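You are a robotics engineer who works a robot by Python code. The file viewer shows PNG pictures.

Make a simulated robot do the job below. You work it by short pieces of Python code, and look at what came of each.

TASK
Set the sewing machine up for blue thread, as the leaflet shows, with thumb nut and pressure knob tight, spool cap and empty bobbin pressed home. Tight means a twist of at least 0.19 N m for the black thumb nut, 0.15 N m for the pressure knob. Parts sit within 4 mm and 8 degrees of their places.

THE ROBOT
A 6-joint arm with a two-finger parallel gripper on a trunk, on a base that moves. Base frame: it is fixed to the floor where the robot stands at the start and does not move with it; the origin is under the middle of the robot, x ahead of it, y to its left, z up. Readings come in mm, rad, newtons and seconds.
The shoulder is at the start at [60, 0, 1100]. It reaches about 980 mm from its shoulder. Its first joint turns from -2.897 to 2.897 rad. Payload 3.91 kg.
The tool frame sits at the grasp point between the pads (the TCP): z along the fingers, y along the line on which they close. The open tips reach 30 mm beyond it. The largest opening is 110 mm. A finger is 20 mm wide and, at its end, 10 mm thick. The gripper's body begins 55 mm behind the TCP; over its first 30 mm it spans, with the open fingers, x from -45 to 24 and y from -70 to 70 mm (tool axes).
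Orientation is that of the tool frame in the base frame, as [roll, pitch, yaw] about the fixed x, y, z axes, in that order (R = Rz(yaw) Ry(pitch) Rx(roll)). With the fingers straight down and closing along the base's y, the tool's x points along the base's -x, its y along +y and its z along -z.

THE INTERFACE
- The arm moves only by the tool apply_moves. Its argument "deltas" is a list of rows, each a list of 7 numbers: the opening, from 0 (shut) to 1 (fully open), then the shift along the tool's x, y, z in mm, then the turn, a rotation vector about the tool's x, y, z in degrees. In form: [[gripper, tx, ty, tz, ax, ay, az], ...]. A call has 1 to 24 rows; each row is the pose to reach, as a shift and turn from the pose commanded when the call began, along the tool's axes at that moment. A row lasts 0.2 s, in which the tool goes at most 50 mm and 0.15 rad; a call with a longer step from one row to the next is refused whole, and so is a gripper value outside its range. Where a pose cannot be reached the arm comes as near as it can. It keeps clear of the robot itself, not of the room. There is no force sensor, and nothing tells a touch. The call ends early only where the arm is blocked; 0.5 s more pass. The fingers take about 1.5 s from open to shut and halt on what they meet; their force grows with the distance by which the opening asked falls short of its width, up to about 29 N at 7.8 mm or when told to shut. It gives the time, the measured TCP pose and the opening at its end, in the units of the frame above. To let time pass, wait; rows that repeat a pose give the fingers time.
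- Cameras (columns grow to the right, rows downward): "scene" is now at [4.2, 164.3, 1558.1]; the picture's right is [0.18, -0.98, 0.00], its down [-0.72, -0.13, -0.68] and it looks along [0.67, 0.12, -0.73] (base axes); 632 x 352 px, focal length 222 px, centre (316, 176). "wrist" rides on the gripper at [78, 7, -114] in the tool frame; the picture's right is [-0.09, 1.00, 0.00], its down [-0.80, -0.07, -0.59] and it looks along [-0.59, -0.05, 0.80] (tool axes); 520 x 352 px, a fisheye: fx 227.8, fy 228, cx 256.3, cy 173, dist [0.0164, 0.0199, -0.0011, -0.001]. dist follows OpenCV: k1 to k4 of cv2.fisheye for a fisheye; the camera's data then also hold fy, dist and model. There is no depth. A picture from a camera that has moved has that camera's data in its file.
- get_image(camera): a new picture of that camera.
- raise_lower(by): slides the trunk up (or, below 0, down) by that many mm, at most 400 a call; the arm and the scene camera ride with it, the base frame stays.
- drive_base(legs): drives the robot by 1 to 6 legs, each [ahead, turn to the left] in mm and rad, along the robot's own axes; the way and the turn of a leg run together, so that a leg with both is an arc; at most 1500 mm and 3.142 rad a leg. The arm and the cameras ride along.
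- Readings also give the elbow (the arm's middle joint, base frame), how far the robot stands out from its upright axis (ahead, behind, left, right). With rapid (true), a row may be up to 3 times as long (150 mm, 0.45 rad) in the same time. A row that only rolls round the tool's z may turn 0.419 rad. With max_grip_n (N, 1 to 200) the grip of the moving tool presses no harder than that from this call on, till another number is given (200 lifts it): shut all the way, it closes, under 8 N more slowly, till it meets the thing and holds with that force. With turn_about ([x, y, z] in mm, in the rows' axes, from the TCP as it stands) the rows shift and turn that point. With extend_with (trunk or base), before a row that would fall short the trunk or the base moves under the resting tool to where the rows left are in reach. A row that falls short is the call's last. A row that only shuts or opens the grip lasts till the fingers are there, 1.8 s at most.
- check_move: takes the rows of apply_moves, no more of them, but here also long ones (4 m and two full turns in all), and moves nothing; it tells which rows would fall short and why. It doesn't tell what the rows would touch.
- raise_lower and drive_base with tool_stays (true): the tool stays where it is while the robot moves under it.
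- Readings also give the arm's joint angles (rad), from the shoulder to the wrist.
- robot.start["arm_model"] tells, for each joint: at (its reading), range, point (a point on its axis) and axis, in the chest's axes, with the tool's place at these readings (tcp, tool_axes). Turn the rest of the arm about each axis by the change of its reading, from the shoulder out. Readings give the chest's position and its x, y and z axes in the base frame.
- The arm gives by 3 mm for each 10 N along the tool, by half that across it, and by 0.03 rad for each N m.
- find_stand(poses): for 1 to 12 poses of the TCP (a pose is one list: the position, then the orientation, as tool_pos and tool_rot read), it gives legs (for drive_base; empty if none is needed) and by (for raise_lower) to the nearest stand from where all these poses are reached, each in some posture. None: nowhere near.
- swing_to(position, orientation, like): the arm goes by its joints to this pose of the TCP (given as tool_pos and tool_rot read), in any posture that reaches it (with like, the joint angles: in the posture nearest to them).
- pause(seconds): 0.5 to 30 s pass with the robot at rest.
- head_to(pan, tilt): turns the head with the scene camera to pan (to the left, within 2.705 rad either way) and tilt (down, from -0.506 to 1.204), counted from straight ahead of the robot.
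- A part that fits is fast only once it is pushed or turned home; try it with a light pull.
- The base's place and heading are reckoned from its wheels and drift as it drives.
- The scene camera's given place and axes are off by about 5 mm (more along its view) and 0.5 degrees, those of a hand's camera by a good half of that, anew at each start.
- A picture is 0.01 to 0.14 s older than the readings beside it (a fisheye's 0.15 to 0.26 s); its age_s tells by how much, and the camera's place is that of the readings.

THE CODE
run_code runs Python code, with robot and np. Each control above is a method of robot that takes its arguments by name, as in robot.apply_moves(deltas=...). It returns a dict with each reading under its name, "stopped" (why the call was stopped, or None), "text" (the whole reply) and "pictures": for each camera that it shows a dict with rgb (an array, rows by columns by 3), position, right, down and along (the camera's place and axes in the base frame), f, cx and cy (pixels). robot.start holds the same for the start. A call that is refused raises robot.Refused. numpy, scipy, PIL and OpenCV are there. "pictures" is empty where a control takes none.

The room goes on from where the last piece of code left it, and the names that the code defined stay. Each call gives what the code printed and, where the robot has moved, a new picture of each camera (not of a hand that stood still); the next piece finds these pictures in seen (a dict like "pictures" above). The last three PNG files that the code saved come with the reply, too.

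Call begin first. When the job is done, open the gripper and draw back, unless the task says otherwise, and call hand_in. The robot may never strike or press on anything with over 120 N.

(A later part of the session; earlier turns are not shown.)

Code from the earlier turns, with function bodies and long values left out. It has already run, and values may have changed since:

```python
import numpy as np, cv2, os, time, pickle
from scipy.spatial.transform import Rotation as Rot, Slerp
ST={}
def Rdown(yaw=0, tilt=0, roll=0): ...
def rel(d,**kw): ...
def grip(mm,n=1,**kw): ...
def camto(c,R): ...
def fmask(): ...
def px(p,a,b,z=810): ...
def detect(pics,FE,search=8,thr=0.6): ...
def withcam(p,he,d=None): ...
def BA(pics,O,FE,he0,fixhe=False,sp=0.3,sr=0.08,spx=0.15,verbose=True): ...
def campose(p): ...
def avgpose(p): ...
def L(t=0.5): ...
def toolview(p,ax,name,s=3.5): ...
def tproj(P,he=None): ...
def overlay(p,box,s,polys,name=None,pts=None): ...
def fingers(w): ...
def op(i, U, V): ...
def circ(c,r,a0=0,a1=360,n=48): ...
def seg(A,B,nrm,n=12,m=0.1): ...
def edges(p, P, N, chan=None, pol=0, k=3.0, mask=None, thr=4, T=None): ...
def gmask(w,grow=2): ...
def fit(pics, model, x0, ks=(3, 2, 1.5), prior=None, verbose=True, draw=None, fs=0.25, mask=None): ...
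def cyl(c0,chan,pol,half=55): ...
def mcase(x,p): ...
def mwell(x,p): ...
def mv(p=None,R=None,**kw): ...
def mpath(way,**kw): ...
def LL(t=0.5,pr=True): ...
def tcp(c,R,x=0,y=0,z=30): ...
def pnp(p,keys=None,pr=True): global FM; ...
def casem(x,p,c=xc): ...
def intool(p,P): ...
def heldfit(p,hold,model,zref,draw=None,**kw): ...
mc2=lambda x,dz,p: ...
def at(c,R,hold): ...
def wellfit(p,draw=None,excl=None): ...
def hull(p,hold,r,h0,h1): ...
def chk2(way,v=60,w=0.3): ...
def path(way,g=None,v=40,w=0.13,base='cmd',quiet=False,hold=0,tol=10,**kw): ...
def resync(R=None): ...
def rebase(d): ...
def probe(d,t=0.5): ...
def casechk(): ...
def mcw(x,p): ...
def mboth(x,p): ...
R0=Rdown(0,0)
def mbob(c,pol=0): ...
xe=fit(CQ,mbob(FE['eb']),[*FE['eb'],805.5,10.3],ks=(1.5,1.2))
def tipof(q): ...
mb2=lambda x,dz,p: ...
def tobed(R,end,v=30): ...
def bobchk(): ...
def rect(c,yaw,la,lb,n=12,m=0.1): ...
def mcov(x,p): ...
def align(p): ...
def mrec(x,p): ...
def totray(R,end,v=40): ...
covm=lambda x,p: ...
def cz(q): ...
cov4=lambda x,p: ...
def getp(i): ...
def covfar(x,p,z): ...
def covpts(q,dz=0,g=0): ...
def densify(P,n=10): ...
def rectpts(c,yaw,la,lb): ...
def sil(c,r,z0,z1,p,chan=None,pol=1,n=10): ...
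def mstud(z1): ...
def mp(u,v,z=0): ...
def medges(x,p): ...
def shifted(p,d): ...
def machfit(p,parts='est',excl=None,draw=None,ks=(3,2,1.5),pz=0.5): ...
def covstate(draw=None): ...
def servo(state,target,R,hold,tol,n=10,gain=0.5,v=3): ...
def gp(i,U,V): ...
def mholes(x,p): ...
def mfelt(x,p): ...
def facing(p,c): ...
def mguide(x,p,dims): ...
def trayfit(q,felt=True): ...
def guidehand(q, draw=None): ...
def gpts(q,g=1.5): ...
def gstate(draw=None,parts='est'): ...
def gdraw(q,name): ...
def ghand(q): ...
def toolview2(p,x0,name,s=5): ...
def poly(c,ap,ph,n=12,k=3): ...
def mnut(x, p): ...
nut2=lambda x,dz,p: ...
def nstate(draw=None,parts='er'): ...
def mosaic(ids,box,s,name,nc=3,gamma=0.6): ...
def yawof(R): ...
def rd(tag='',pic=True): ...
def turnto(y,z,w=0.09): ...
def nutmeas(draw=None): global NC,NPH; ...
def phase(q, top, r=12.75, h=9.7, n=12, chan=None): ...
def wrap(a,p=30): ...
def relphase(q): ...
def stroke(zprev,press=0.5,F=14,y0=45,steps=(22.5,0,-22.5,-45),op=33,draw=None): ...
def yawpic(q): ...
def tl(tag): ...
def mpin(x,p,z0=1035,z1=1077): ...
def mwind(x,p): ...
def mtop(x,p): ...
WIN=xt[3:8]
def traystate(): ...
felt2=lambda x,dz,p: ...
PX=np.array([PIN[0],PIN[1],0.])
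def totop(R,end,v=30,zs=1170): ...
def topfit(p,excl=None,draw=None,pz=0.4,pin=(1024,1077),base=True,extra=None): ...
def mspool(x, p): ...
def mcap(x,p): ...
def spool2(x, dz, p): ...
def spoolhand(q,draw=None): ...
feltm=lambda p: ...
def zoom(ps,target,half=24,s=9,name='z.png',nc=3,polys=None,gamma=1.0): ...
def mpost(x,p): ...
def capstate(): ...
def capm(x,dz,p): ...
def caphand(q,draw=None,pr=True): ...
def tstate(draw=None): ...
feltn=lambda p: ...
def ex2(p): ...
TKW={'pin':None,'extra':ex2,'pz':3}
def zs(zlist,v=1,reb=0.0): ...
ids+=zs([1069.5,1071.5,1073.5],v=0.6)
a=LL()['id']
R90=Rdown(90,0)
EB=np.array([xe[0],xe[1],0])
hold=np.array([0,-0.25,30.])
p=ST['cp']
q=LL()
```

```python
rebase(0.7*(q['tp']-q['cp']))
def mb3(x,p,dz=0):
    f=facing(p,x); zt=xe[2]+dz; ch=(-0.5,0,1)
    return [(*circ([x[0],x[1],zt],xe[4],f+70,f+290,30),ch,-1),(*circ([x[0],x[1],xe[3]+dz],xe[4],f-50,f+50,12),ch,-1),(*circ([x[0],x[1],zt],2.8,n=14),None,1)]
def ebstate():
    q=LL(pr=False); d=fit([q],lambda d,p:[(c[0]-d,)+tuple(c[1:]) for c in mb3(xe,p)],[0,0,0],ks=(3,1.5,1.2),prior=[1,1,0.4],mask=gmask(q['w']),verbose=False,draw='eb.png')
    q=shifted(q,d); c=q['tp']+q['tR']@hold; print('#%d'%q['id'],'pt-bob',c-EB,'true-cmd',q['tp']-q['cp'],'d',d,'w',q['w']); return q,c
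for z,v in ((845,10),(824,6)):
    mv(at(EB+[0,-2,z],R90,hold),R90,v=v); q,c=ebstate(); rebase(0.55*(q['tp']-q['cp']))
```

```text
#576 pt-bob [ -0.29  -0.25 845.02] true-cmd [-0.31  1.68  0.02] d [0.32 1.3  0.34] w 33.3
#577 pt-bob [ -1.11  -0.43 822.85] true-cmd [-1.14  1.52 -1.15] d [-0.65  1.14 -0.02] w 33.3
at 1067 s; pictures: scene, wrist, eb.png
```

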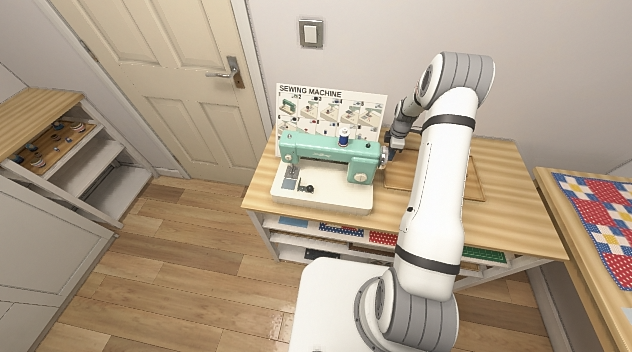

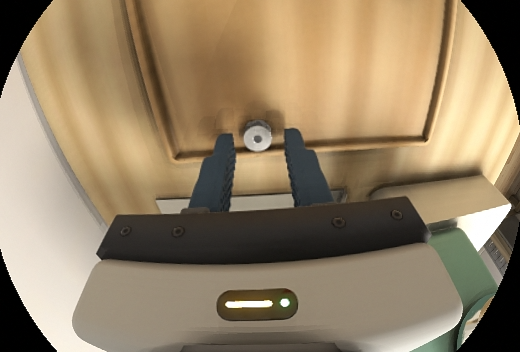

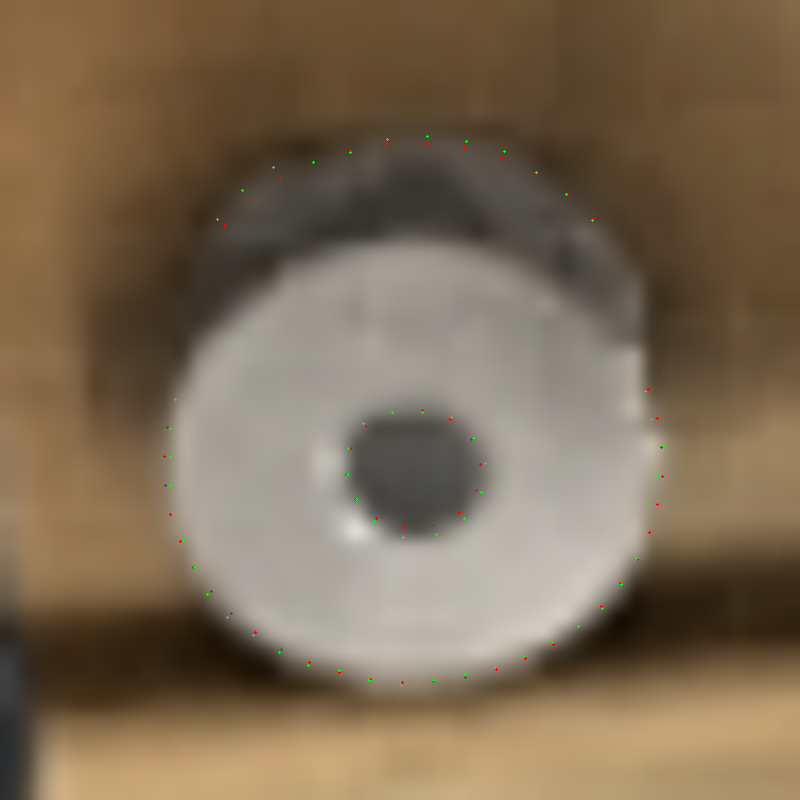

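```python
mv(at(EB+[0,-2,815],R90,hold),R90,v=4); q,c=ebstate(); rebase(0.45*(q['tp']-q['cp']))
mv(at(EB+[0,-2,808],R90,hold),R90,v=2); q,c=ebstate(); rebase(0.4*(q['tp']-q['cp']))
q,c=servo(ebstate,EB+[0,-2,805.5],R90,hold,[0.6,1.2,0.45],n=6,gain=0.5,v=1.5)
```

```text
#578 pt-bob [  0.2   -1.35 813.22] true-cmd [ 0.19  0.63 -1.78] d [-0.68  1.45 -0.52] w 33.3
#579 pt-bob [  0.88  -1.21 807.77] true-cmd [ 0.9   0.73 -0.23] d [-0.31  1.17 -0.06] w 33.3
#580 pt-bob [  0.46  -2.23 804.63] true-cmd [ 0.42 -0.28 -0.87] d [-0.16  1.36 -1.5 ] w 33.3
#581 pt-bob [ -0.19  -1.89 806.24] true-cmd [-0.18  0.07  0.74] d [ 0.15  0.68 -0.69] w 33.3
#582 pt-bob [ -0.    -1.58 805.52] true-cmd [0.01 0.38 0.02] d [ 0.16  1.05 -1.06] w 33.3
ok
at 1073 s; pictures: scene, wrist, eb.png
```

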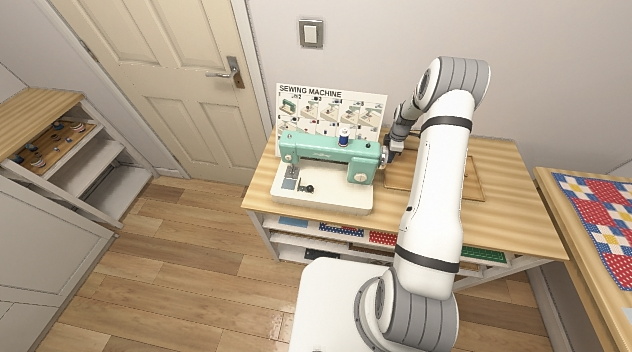

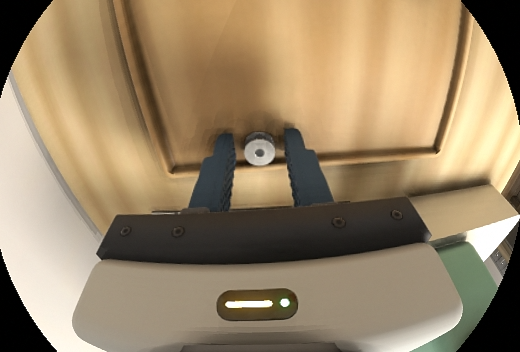

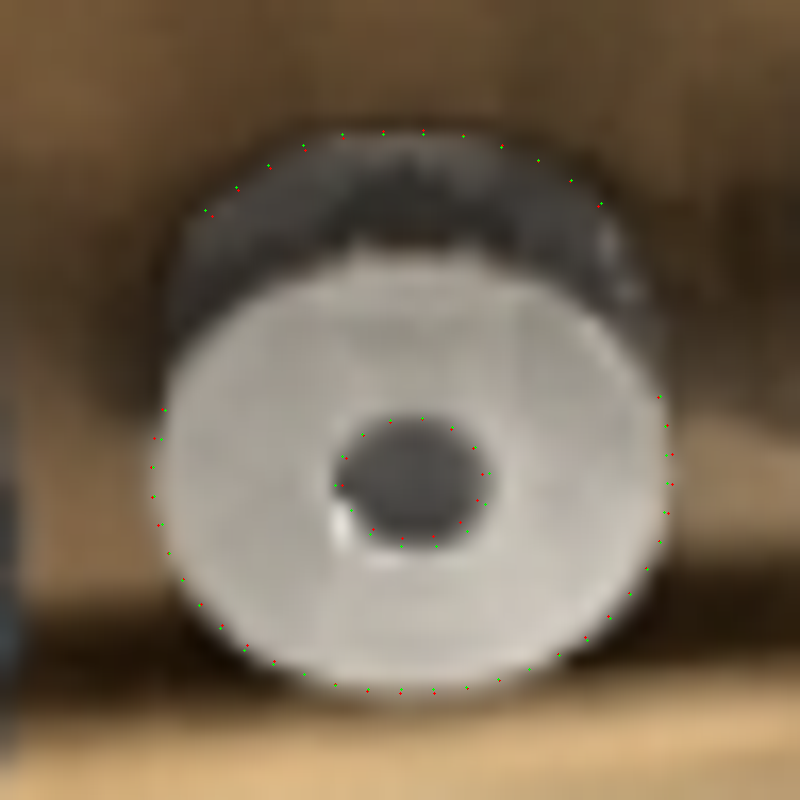

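```python
grip(0,max_grip_n=12)
q=LL(); a=q['id']
hold=np.array([-1.6,-0.25,30.6])
def bobhand(q,draw=None,pr=True):
    b=q['tp']+q['tR']@hold
    def m(x,p):
        f=facing(p,x); zt=b[2]+10.8; ch=x_ch
        return [(*circ([x[2],x[3],zt],10.4,f+135,f+225,18),ch,0),(*circ([x[2],x[3],zt],10.4,f-45,f+45,18),None,-1),(*circ([x[0],x[1],b[2]+0.5],10.4,f-45,f+45,18),ch,0),(*circ([x[2],x[3],zt],3.05,n=20),None,1)]
    x=fit([q],m,[*b[:2],*b[:2]],ks=(2,1.2),prior=[2,2,2,2],draw=draw,verbose=False)
    B=intool(q,[x[0],x[1],b[2]]); T=intool(q,[x[2],x[3],b[2]+10.8])
    if pr: print('   bob bottom',B,'top',T)
    return B,T
x_ch=(-0.5,0,1)
bobhand(getp(582)); bobhand(q)
rel([0,-1,12],v=3); rel([0,-10,18],v=6); q=LL(); bobhand(q,'eb.png')
mosaic([582,a,q['id']],(232,120,288,176),8,'m.png',3,gamma=0.7)
```

```text
grip 0 -> 20.1 None
#583 cmd [ 811.22 -142.13  835.5 ] tip [ 811.61 -143.14  806.02] meas-cmd [ 0.4  -1.09  0.52] [ 0.15  0.02 -0.17] w 20.1 q [0.003, 0.67, -1.632]
   bob bottom [-1.75 -0.45 30.6 ] top [-1.98 -0.27 19.8 ]
   bob bottom [-2.13  0.08 30.6 ] top [-2.41 -0.19 19.8 ]
t 1076.4 p [ 811.69 -143.21  847.4 ] yaw,tilt,roll [89.79  0.11 -0.03] w 20.1 q [0.093, 0.911, 0.0, 1.543, 0.003, 0.688, -1.634] stopped None
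t 1077.5 p [ 810.98 -154.24  864.9 ] yaw,tilt,roll [89.79  0.11 -0.03] w 20.1 q [0.11, 0.881, 0.0, 1.545, 0.003, 0.714, -1.649] stopped None
#584 cmd [ 811.22 -153.13  865.5 ] tip [ 810.45 -153.97  834.7 ] meas-cmd [-0.78 -0.88 -0.8 ] [ 0.1  -0.02 -0.19] w 20.1 q [0.003, 0.714, -1.649]
   bob bottom [-2.21 -0.5  30.6 ] top [-2.03 -0.06 19.8 ]
at 1078 s; pictures: scene, wrist, eb.png, m.png
```

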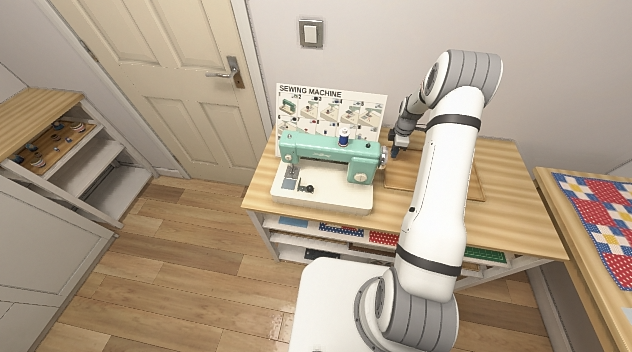

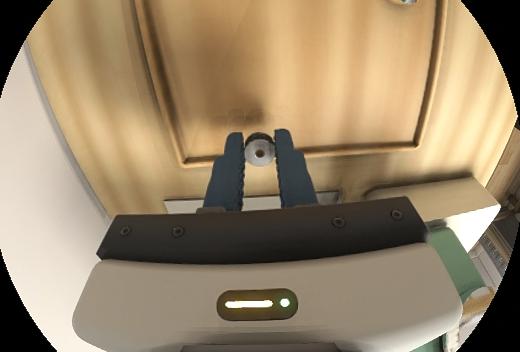

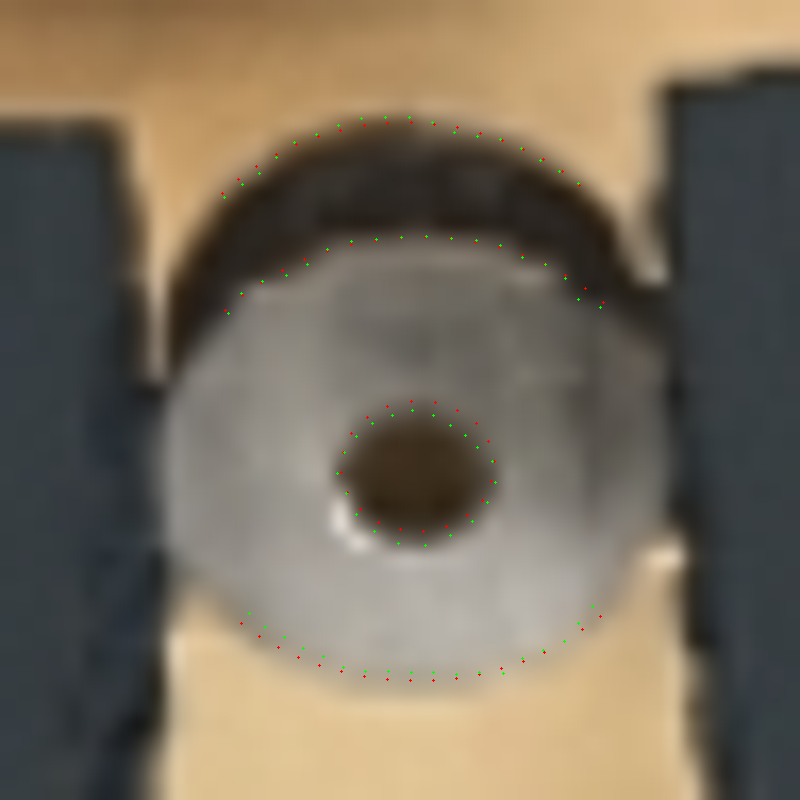

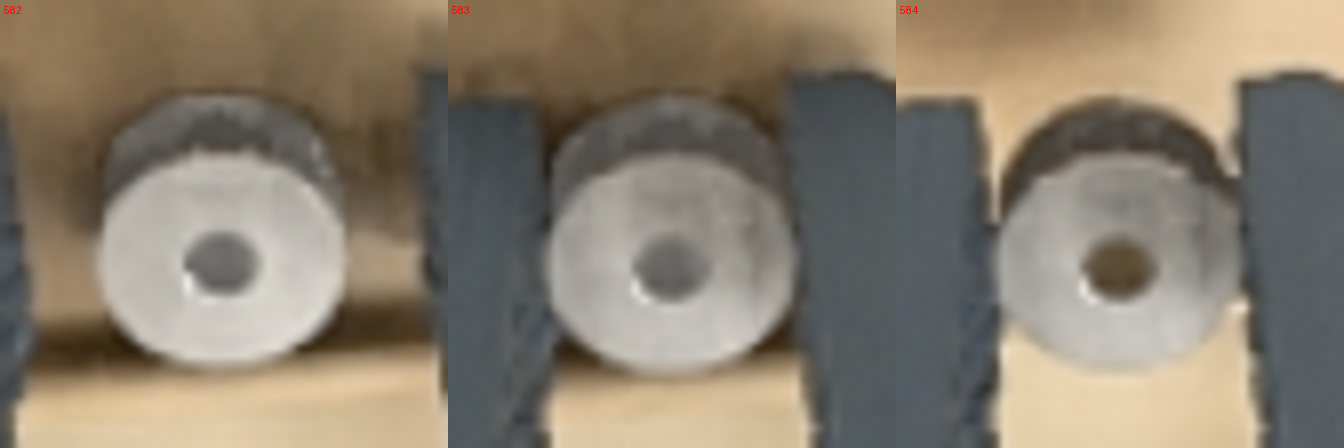

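```python
hold=np.array([-2.25,-0.2,30.4]); HR=(11.5,-1,12.5)
WX=np.array([WIN[0],WIN[1],0])
mpath([([800,-190,960],R90),([760,-220,1080],Rdown(45,0)),([720,-200,1165],R0),([656,-22.5,1165],R0),(at(WX+[0,0,1075],R0,hold),R0)],v=30)
q=LL(); bobhand(q,'eb.png')
zoom([q],WX+[0,0,1030],half=30,s=12,nc=1,polys=lambda p:[circ(WX+[0,0,1025.7],7.7,n=24)[0],circ(WX+[0,0,1036],2.7,n=10)[0],np.array([WX+[0,0,1039]])])
```

```text
#585 cmd [ 655.79  -22.28 1105.4 ] tip [ 656.67  -22.34 1076.14] meas-cmd [ 0.9  -0.08  0.74] [0.03 0.04 0.1 ] w 20.1 q [0.0, 0.993, 0.183]
   bob bottom [-2.7  -0.51 30.4 ] top [-2.23 -0.23 19.6 ]
at 1085 s; pictures: scene, wrist, eb.png, z.png
```

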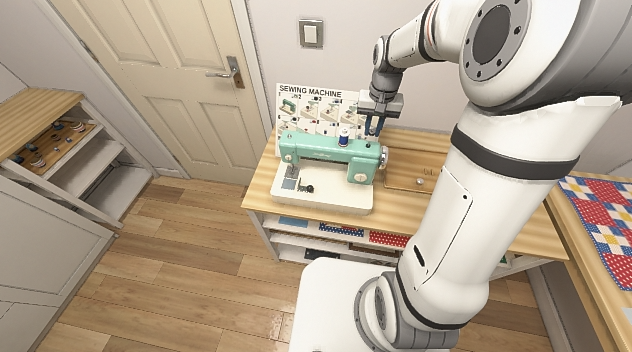

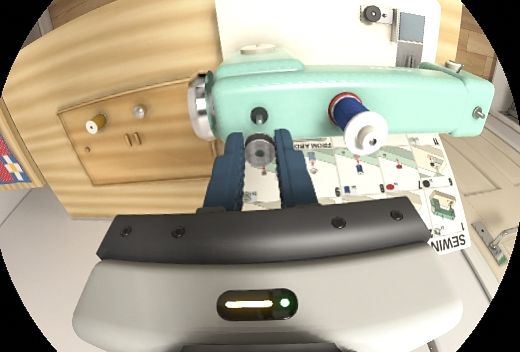

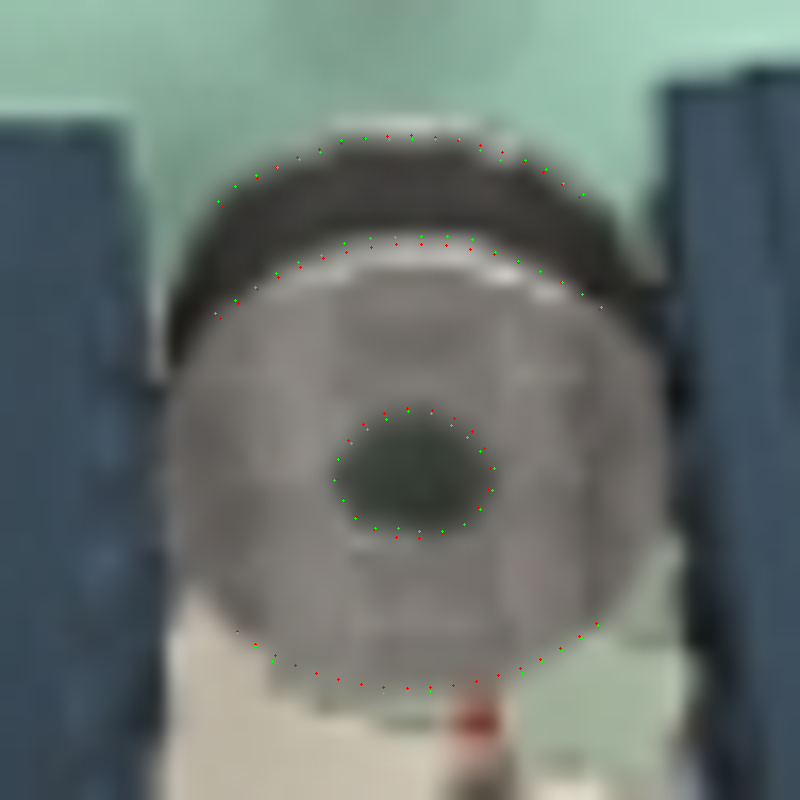

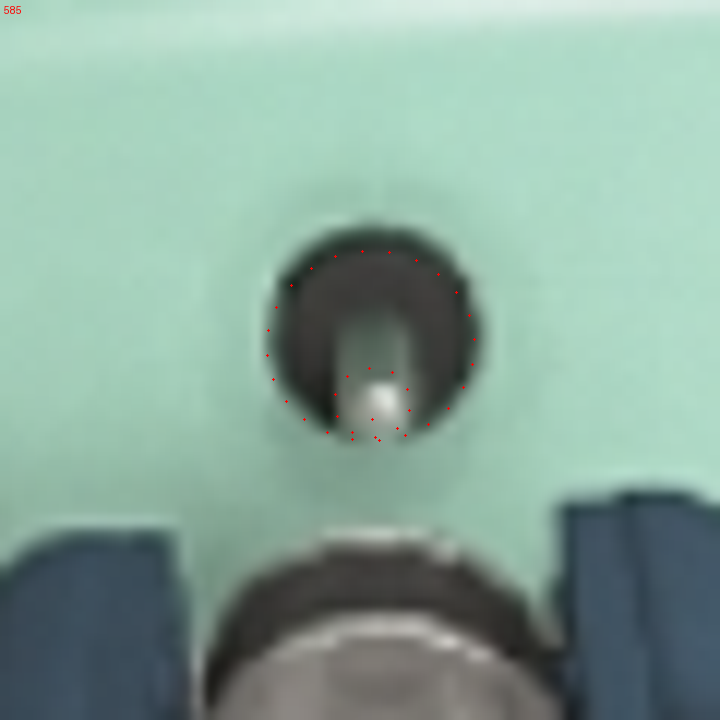

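```python
AXI=WX.copy(); HAND=lambda q: bobhand(q,pr=False)[1]
def tstate(draw=None):
    q=LL(pr=False); q,d=topfit(q,hull(q,hold,*HR),draw,**TKW); c=q['tp']+q['tR']@hold
    e=Rot.from_matrix(q['tR']@np.diag([-1.,1,-1])).as_euler('ZYX',degrees=True)
    print('#%d'%q['id'],'pt-axis',c-AXI,'ypr',e,'true-cmd',q['tp']-q['cp'],'d',d,'w',q['w']); return q,c,e
def zs(zlist,v=1,reb=0.0,lim=None,R=R0):
    out=[]
    for z in zlist:
        mv(at(AXI+[0,0,z],R,hold),R,v=v); q=LL(pr=False); q,d=topfit(q,hull(q,hold,*HR),None,**TKW); c=q['tp']+q['tR']@hold
        T=HAND(q); dd=q['tp']-q['cp']
        print('#%d cmd %.1f hand %.2f  t-c %.2f  xy %.2f %.2f  T %.2f %.2f w %.1f d'%(q['id'],z,c[2],dd[2],*(c-AXI)[:2],T[0],T[1],q['w']),d)
        if reb: rebase([reb*dd[0],reb*dd[1],0])
        out.append(q['id'])
        if lim and dd[2]>lim: print('resistance'); break
    return out
q,c,e=tstate(); rebase(0.5*(q['tp']-q['cp']))
mv(at(AXI+[0,0,1055],R0,hold),R0,v=5); q,c,e=tstate(); rebase(0.5*(q['tp']-q['cp']))
q,c,e=servo(tstate,AXI+[0,0,1042],R0,hold,[0.4,0.4,1.0],n=8,gain=0.5)
q,c,e=tstate('t.png')
```

```text
#586 pt-axis [   1.72   -0.37 1074.37] ypr [0.1  0.04 0.03] true-cmd [ 1.74 -0.39 -0.62] d [ 0.78 -0.34 -1.36] w 20.1
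#587 pt-axis [   0.46   -0.63 1054.34] ypr [ 0.09 -0.03  0.02] true-cmd [ 0.45 -0.64 -0.66] d [-0.02 -0.05 -0.54] w 20.1
#588 pt-axis [  -0.01   -0.24 1041.7 ] ypr [0.12 0.01 0.05] true-cmd [-0.01 -0.27 -0.3 ] d [ 0.08 -0.82 -1.19] w 20.1
ok
#589 pt-axis [   0.02   -0.23 1041.64] ypr [0.12 0.01 0.04] true-cmd [ 0.03 -0.26 -0.35] d [ 0.12 -0.81 -1.24] w 20.1
at 1089 s; pictures: scene, wrist, t.png
```

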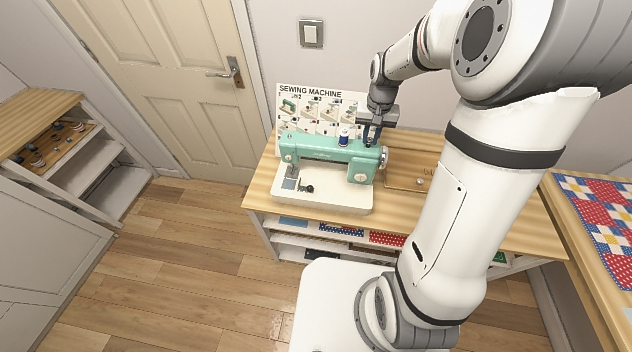

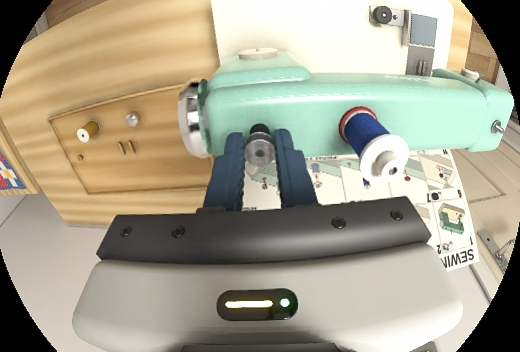

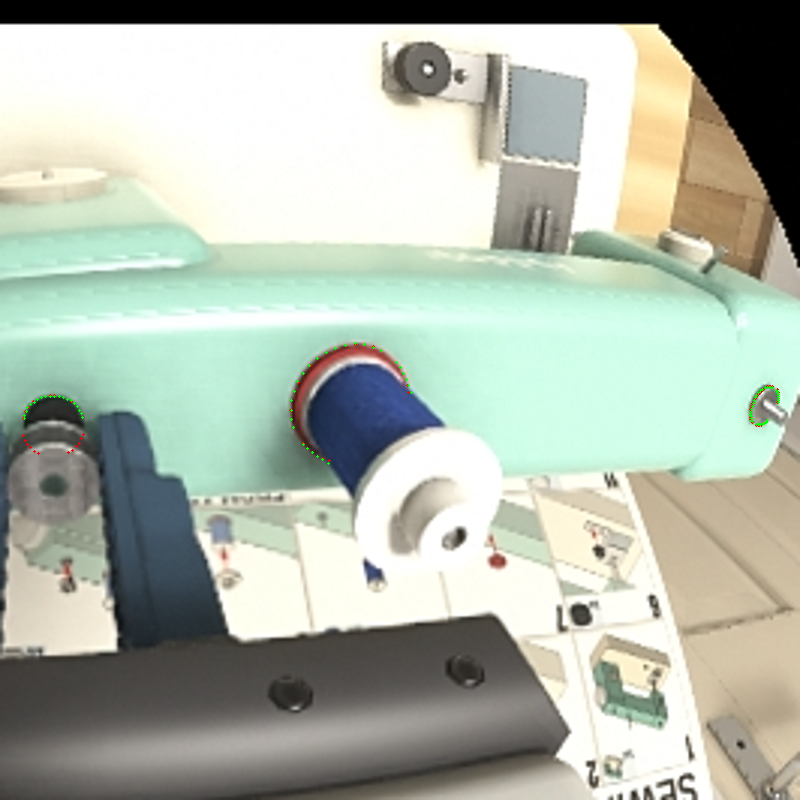

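```python
ids=zs([1040.5,1039,1037.5,1036,1034.5,1032.5,1030.5,1028.5,1027],reb=0.4,lim=1.9)
mosaic(ids,(232,116,288,176),6,'m.png',3,gamma=0.7)
```

```text
#590 cmd 1040.5 hand 1040.93  t-c 0.43  xy 0.15 -1.30  T -2.20 -0.26 w 20.1 d [ 0.13  0.15 -1.4 ]
#591 cmd 1039.0 hand 1038.93  t-c -0.07  xy 0.45 -0.13  T -2.17 -0.26 w 20.1 d [ 1.2   0.49 -0.4 ]
#592 cmd 1037.5 hand 1037.14  t-c -0.36  xy -0.29 0.89  T -2.18 -0.26 w 20.1 d [ 0.67 -0.9  -1.02]
#593 cmd 1036.0 hand 1035.85  t-c -0.15  xy 0.13 -0.09  T -2.19 -0.23 w 20.1 d [ 0.83 -0.78 -1.19]
#594 cmd 1034.5 hand 1034.16  t-c -0.34  xy -0.10 -0.06  T -2.15 -0.25 w 20.1 d [ 0.55  0.15 -0.88]
#595 cmd 1032.5 hand 1031.63  t-c -0.87  xy 0.05 0.04  T -2.16 -0.25 w 20.1 d [ 0.78 -0.15 -0.81]
#596 cmd 1030.5 hand 1030.48  t-c -0.02  xy -0.12 -0.13  T -2.15 -0.26 w 20.1 d [-0.78  0.08 -1.12]
#597 cmd 1028.5 hand 1029.00  t-c 0.50  xy -0.21 -0.06  T -2.08 -0.23 w 20.1 d [ 0.48 -0.08 -1.23]
#598 cmd 1027.0 hand 1026.45  t-c -0.55  xy 0.10 -0.01  T -2.27 -0.17 w 20.1 d [ 0.06 -0.27 -0.96]
at 1100 s; pictures: scene, wrist, m.png
```

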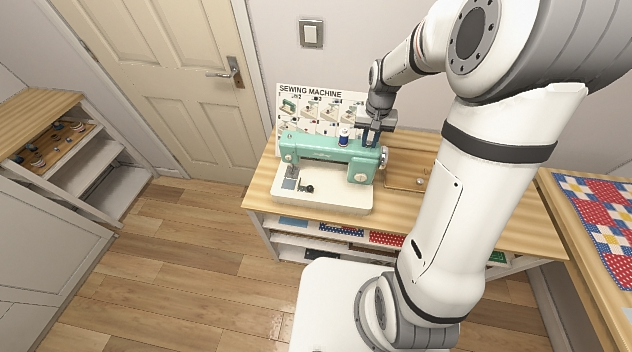

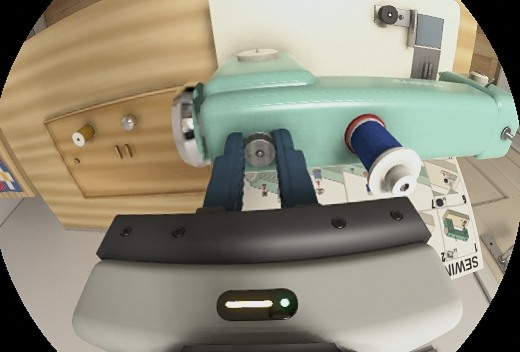

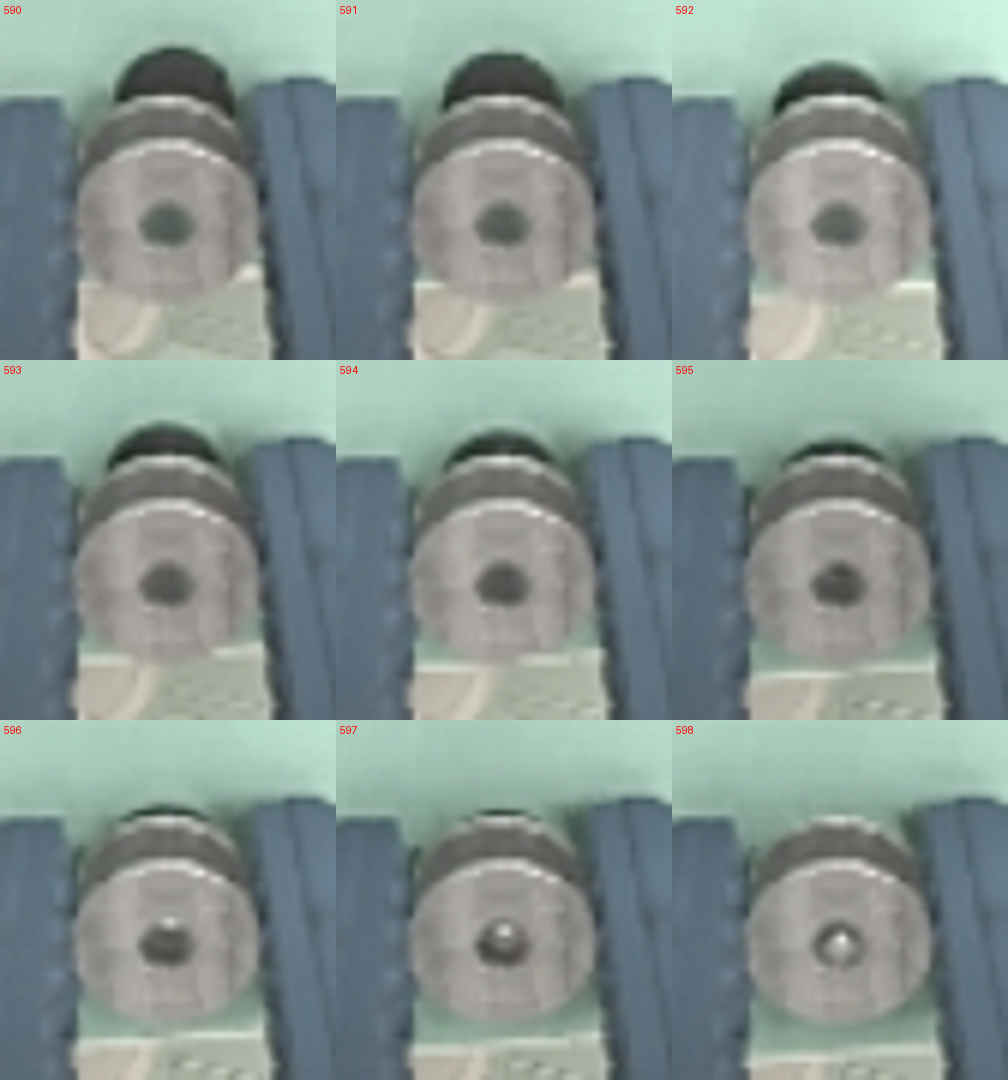

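```python
grip(0,max_grip_n=200)
ids=zs([1025.5,1024,1022.5,1021,1019.7,1018.5],lim=7.2)
mosaic([598]+ids,(232,116,288,176),6,'m.png',4,gamma=0.7)
```

```text
grip 0 -> 19.5 None
#599 cmd 1025.5 hand 1024.66  t-c -0.84  xy 0.17 0.59  T -2.28 -0.22 w 19.5 d [-0.43  0.8  -1.42]
#600 cmd 1024.0 hand 1024.85  t-c 0.85  xy 0.21 0.36  T -2.27 -0.17 w 19.5 d [-0.56  0.72 -1.12]
#601 cmd 1022.5 hand 1024.62  t-c 2.11  xy 0.47 0.45  T -2.30 -0.13 w 19.5 d [-0.09  0.25 -1.53]
#602 cmd 1021.0 hand 1024.41  t-c 3.40  xy 0.55 0.46  T -2.34 -0.21 w 19.5 d [ 0.23  0.07 -1.92]
#603 cmd 1019.7 hand 1024.70  t-c 4.99  xy 0.75 0.18  T -2.38 -0.19 w 19.5 d [ 0.42 -0.26 -1.63]
#604 cmd 1018.5 hand 1024.54  t-c 6.03  xy 0.72 0.08  T -2.68 -0.24 w 19.5 d [ 0.91  0.21 -1.06]
at 1107 s; pictures: scene, wrist, m.png
```

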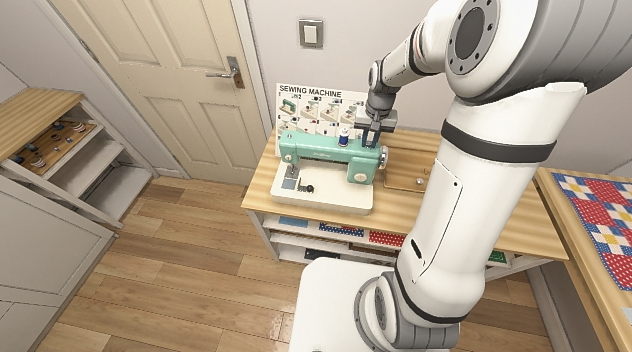

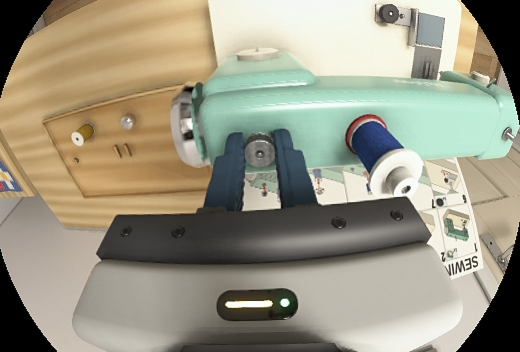

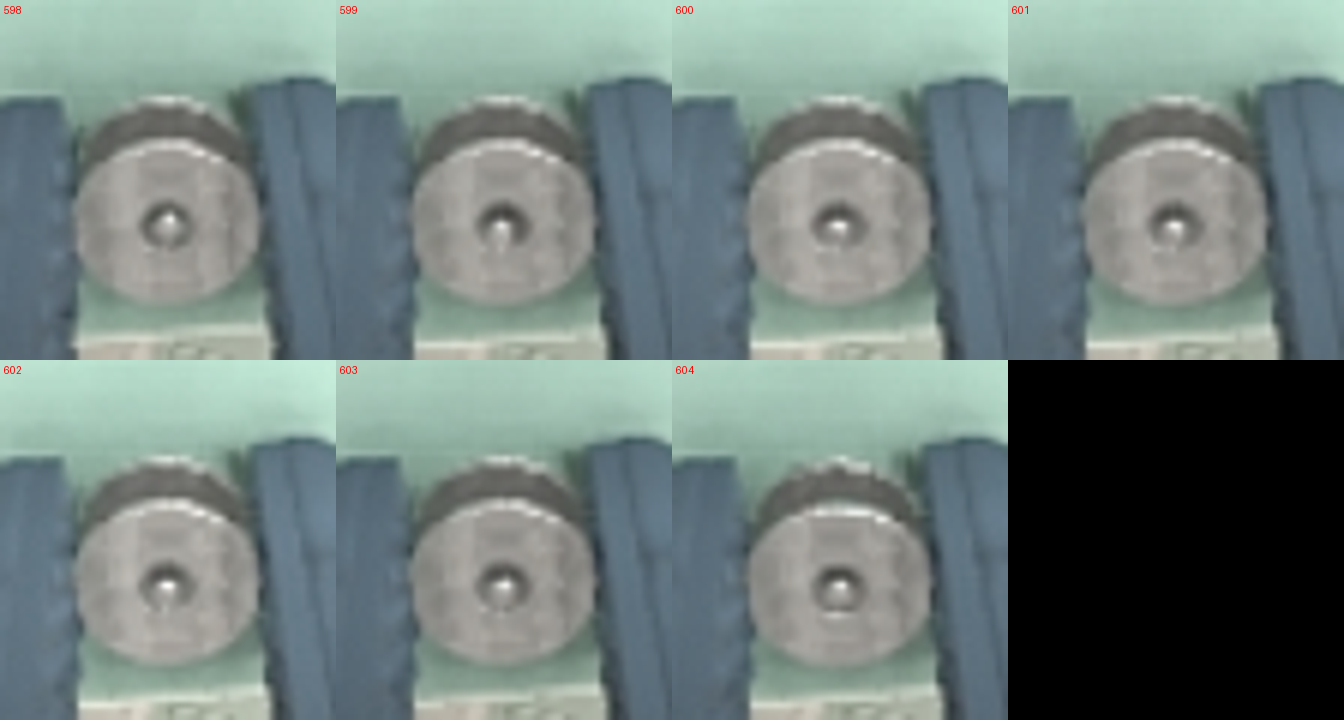

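```python
ids=zs([1021,1023.5])
grip(28); ids+=zs([1025.5])
mosaic([603,604]+ids,(236,122,284,172),9,'m.png',3,gamma=0.7)
```

```text
#605 cmd 1021.0 hand 1024.32  t-c 3.31  xy 0.82 0.17  T -2.65 -0.23 w 19.5 d [ 1.03  0.3  -1.31]
#606 cmd 1023.5 hand 1024.53  t-c 1.02  xy 0.58 0.07  T -2.63 -0.23 w 19.5 d [ 0.95  0.11 -1.19]
grip 28 -> 28.7 None
#607 cmd 1025.5 hand 1025.09  t-c -0.41  xy -0.12 -0.05  T -2.94 -0.01 w 28.7 d [ 0.82  0.07 -0.66]
at 1111 s; pictures: scene, wrist, m.png
```

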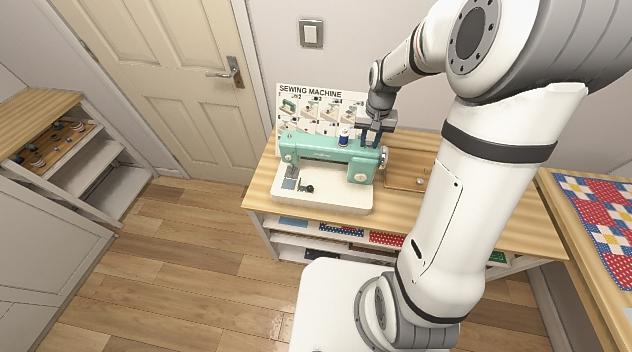

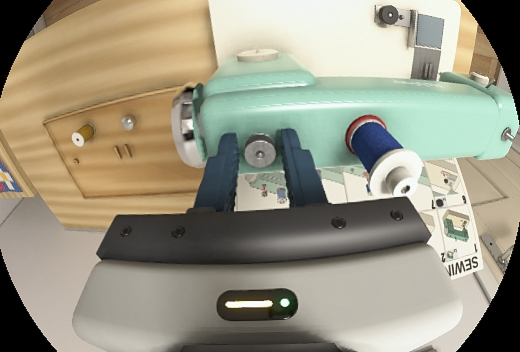

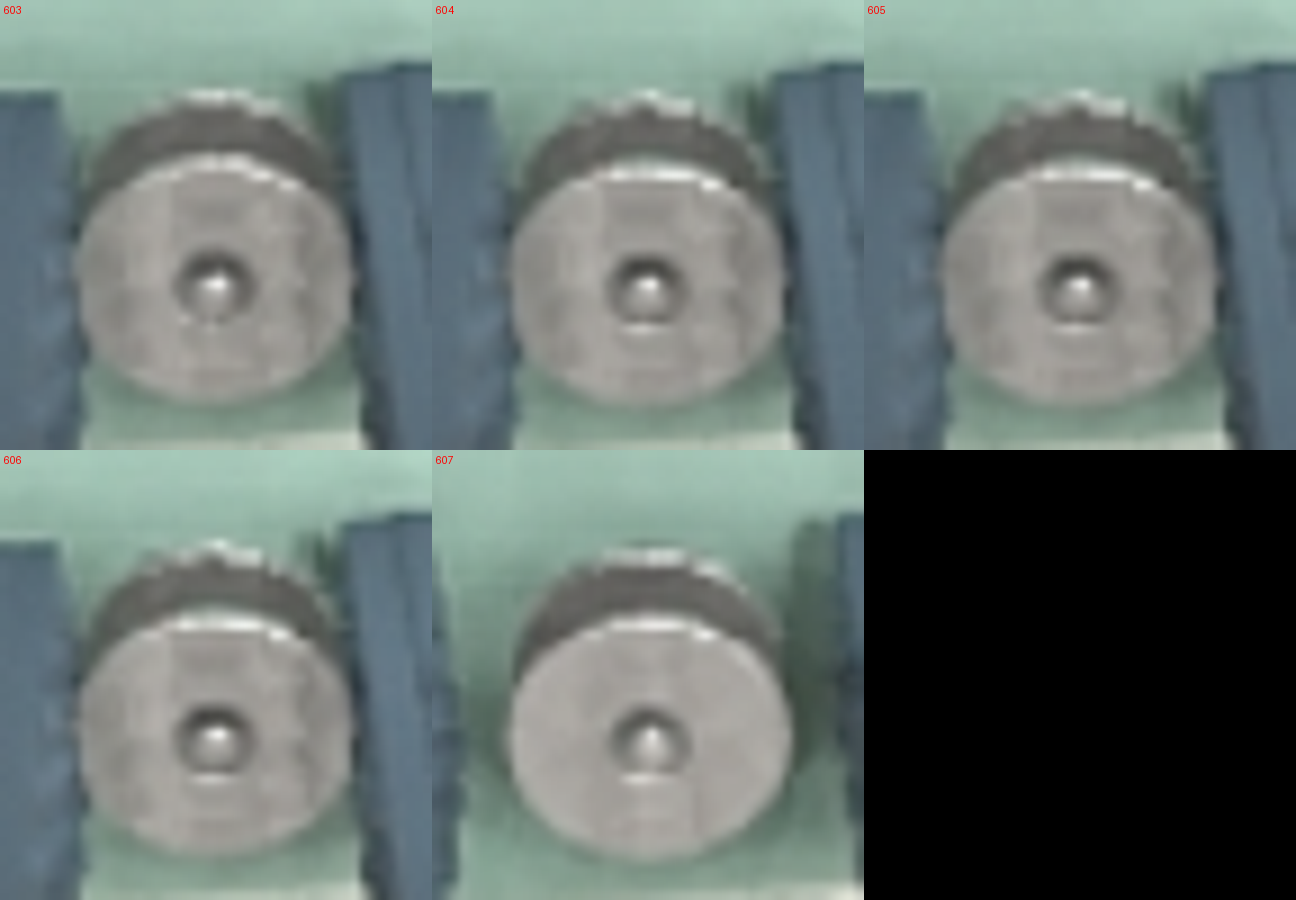

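```python
q,c,e=servo(tstate,AXI+[0,0,1025.5],R0,hold,[0.8,0.35,1.0],n=6,gain=0.5)
grip(24); grip(19.7); ids=zs([1025.5])
ids+=zs([1027.5,1029.5,1031],v=0.6)
mosaic(ids,(236,116,284,172),9,'m.png',2,gamma=0.7)
```

```text
#608 pt-axis [  -0.03   -0.05 1024.93] ypr [ 0.18 -0.11  0.09] true-cmd [-0.08 -0.11 -0.57] d [ 0.91  0.07 -0.82] w 28.7
ok
grip 24 -> 23.4 None
grip 19.7 -> 20.1 None
#609 cmd 1025.5 hand 1025.64  t-c 0.14  xy 0.21 0.07  T -2.25 -0.16 w 20.1 d [ 0.28 -0.32 -0.43]
#610 cmd 1027.5 hand 1025.69  t-c -1.81  xy 0.20 0.08  T -2.22 -0.22 w 20.1 d [ 0.21 -0.27 -0.44]
#611 cmd 1029.5 hand 1027.71  t-c -1.79  xy 0.18 0.15  T -1.01 -0.02 w 20.5 d [ 0.93 -0.29 -0.91]
#612 cmd 1031.0 hand 1028.59  t-c -2.42  xy -0.21 0.23  T -1.01 -0.06 w 20.4 d [ 0.42 -0.42 -1.17]
at 1118 s; pictures: scene, wrist, m.png
```

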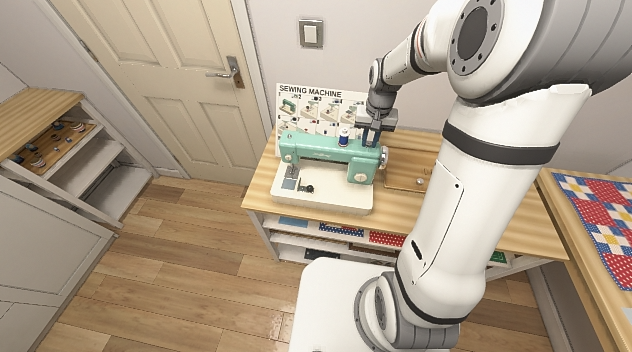

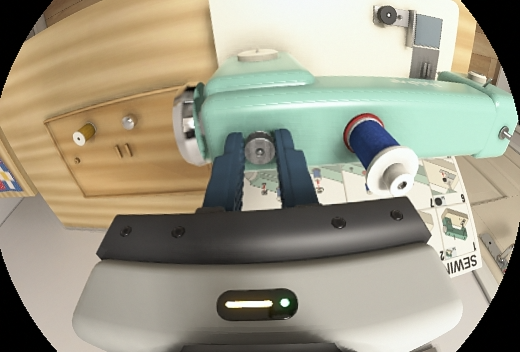

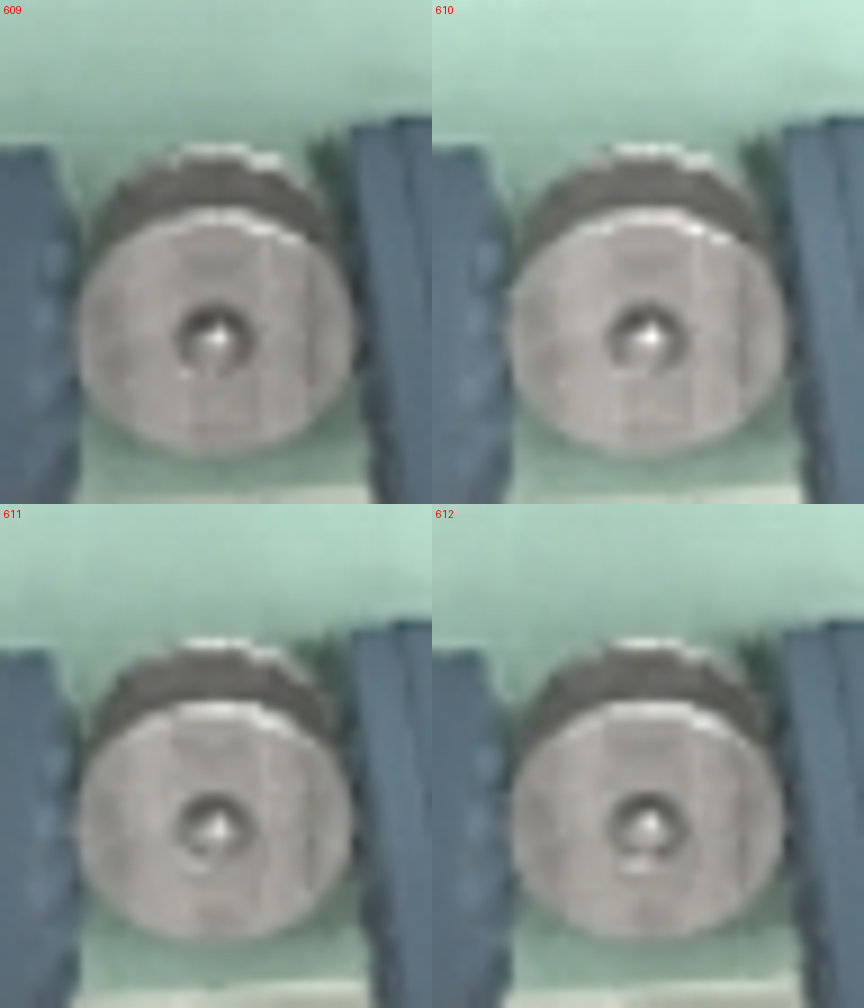

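```python
grip(30); a=LL()['id']; rel([0,0,20],v=5); b=LL()['id']; rel([0,0,60],v=15)
mosaic([607,612,a,b],(236,106,284,172),8,'m.png',4,gamma=0.7)
KN=np.array([701,-261,0.])
p=ST['cp']; mpath([([p[0],p[1],1165],R0),([720,-230,1165],R0),([715,-261,1000],R0),([712,-261,890],R0)],v=30)
grip(50); KV=[LL()['id']]
```

```text
grip 30 -> 30.4 None
#613 cmd [ 655.79  -22.28 1061.4 ] tip [ 655.02  -22.06 1031.53] meas-cmd [-0.82  0.18  0.13] [ 0.07 -0.09  0.26] w 30.4 q [0.002, 0.873, 0.183]
t 1120.5 p [ 656.    -21.89 1081.5 ] yaw,tilt,roll [0.18 0.06 0.09] w 30.4 q [-0.157, 0.246, 0.0, 1.967, 0.002, 0.927, 0.183] stopped None
#614 cmd [ 655.79  -22.28 1081.4 ] tip [ 655.74  -21.72 1052.05] meas-cmd [-0.07  0.52  0.65] [ 0.07 -0.04  0.25] w 30.4 q [0.002, 0.927, 0.183]
t 1122.2 p [ 655.31  -23.34 1143.8 ] yaw,tilt,roll [0.18 0.06 0.09] w 30.4 q [-0.155, 0.18, 0.0, 1.874, 0.002, 1.086, 0.182] stopped None
grip 50 -> 50.3 None
#615 cmd [ 712. -261.  890.] tip [ 708.07 -259.64  859.51] meas-cmd [-3.95  1.34 -0.49] [ 0.05 -0.04  0.21] w 50.3 q [0.003, 0.583, -0.305]
at 1128 s; pictures: scene, wrist, m.png
```

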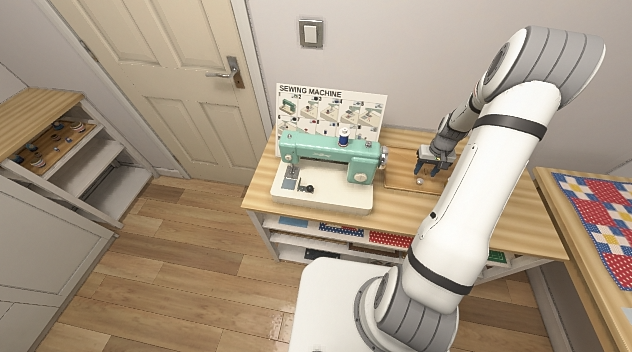

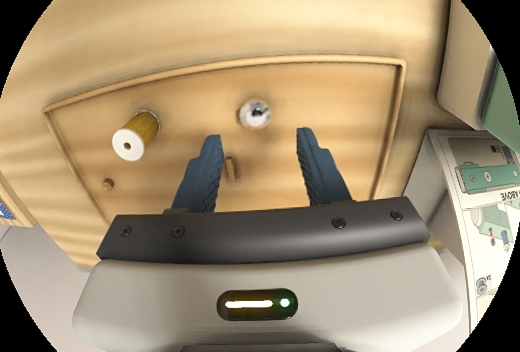

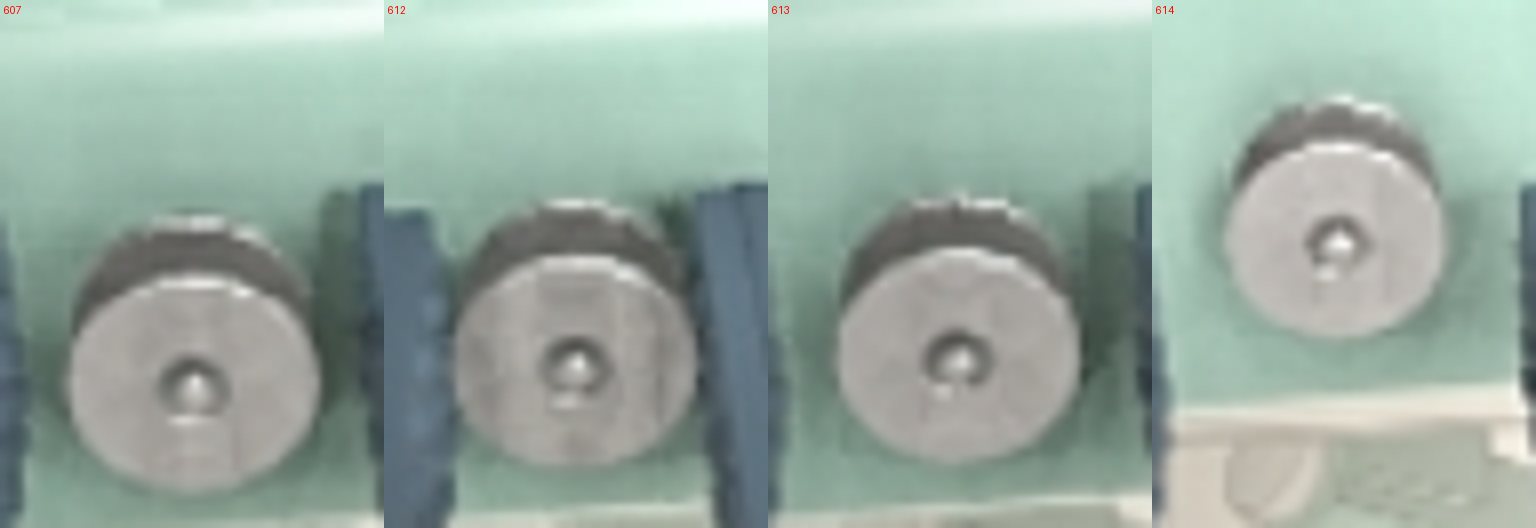

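```python
q=LL(pr=False); rebase(0.7*(q['tp']-q['cp']))
grip(60)
for P,R in (([701,-261,865],R0),([701,-261,868],Rdown(70,0)),([701,-261,868],Rdown(-60,0)),([715,-261,872],Rdown(0,25))):
    mv(P,R,v=12); KV.append(LL()['id'])
mv([701,-261,880],R0,v=10)
zoom(KV,KN+[0,0,812],half=28,s=8,nc=3,gamma=0.8)
```

```text
grip 60 -> 60.5 None
#617 cmd [ 701. -261.  865.] tip [ 702.13 -261.16  834.96] meas-cmd [ 1.1  -0.2  -0.04] [ 0.08 -0.05  0.21] w 60.5 q [0.003, 0.527, -0.312]
#618 cmd [ 701. -261.  868.] tip [ 702.54 -261.92  839.46] meas-cmd [ 1.46 -0.98  1.46] [ 0.13 -0.15 -0.04] w 60.5 q [0.009, 0.534, -1.534]
#619 cmd [ 701. -261.  868.] tip [ 703.12 -262.69  838.46] meas-cmd [ 2.12 -1.71  0.46] [ 0.04  0.   -0.02] w 60.5 q [0.002, 0.539, 0.742]
#620 cmd [ 715. -261.  872.] tip [ 730.45 -261.43  845.68] meas-cmd [ 2.82 -0.45  0.9 ] [ 0.14  0.11 -0.22] w 60.5 q [1.812, 0.15, -2.129]
at 1142 s; pictures: scene, wrist, z.png
```

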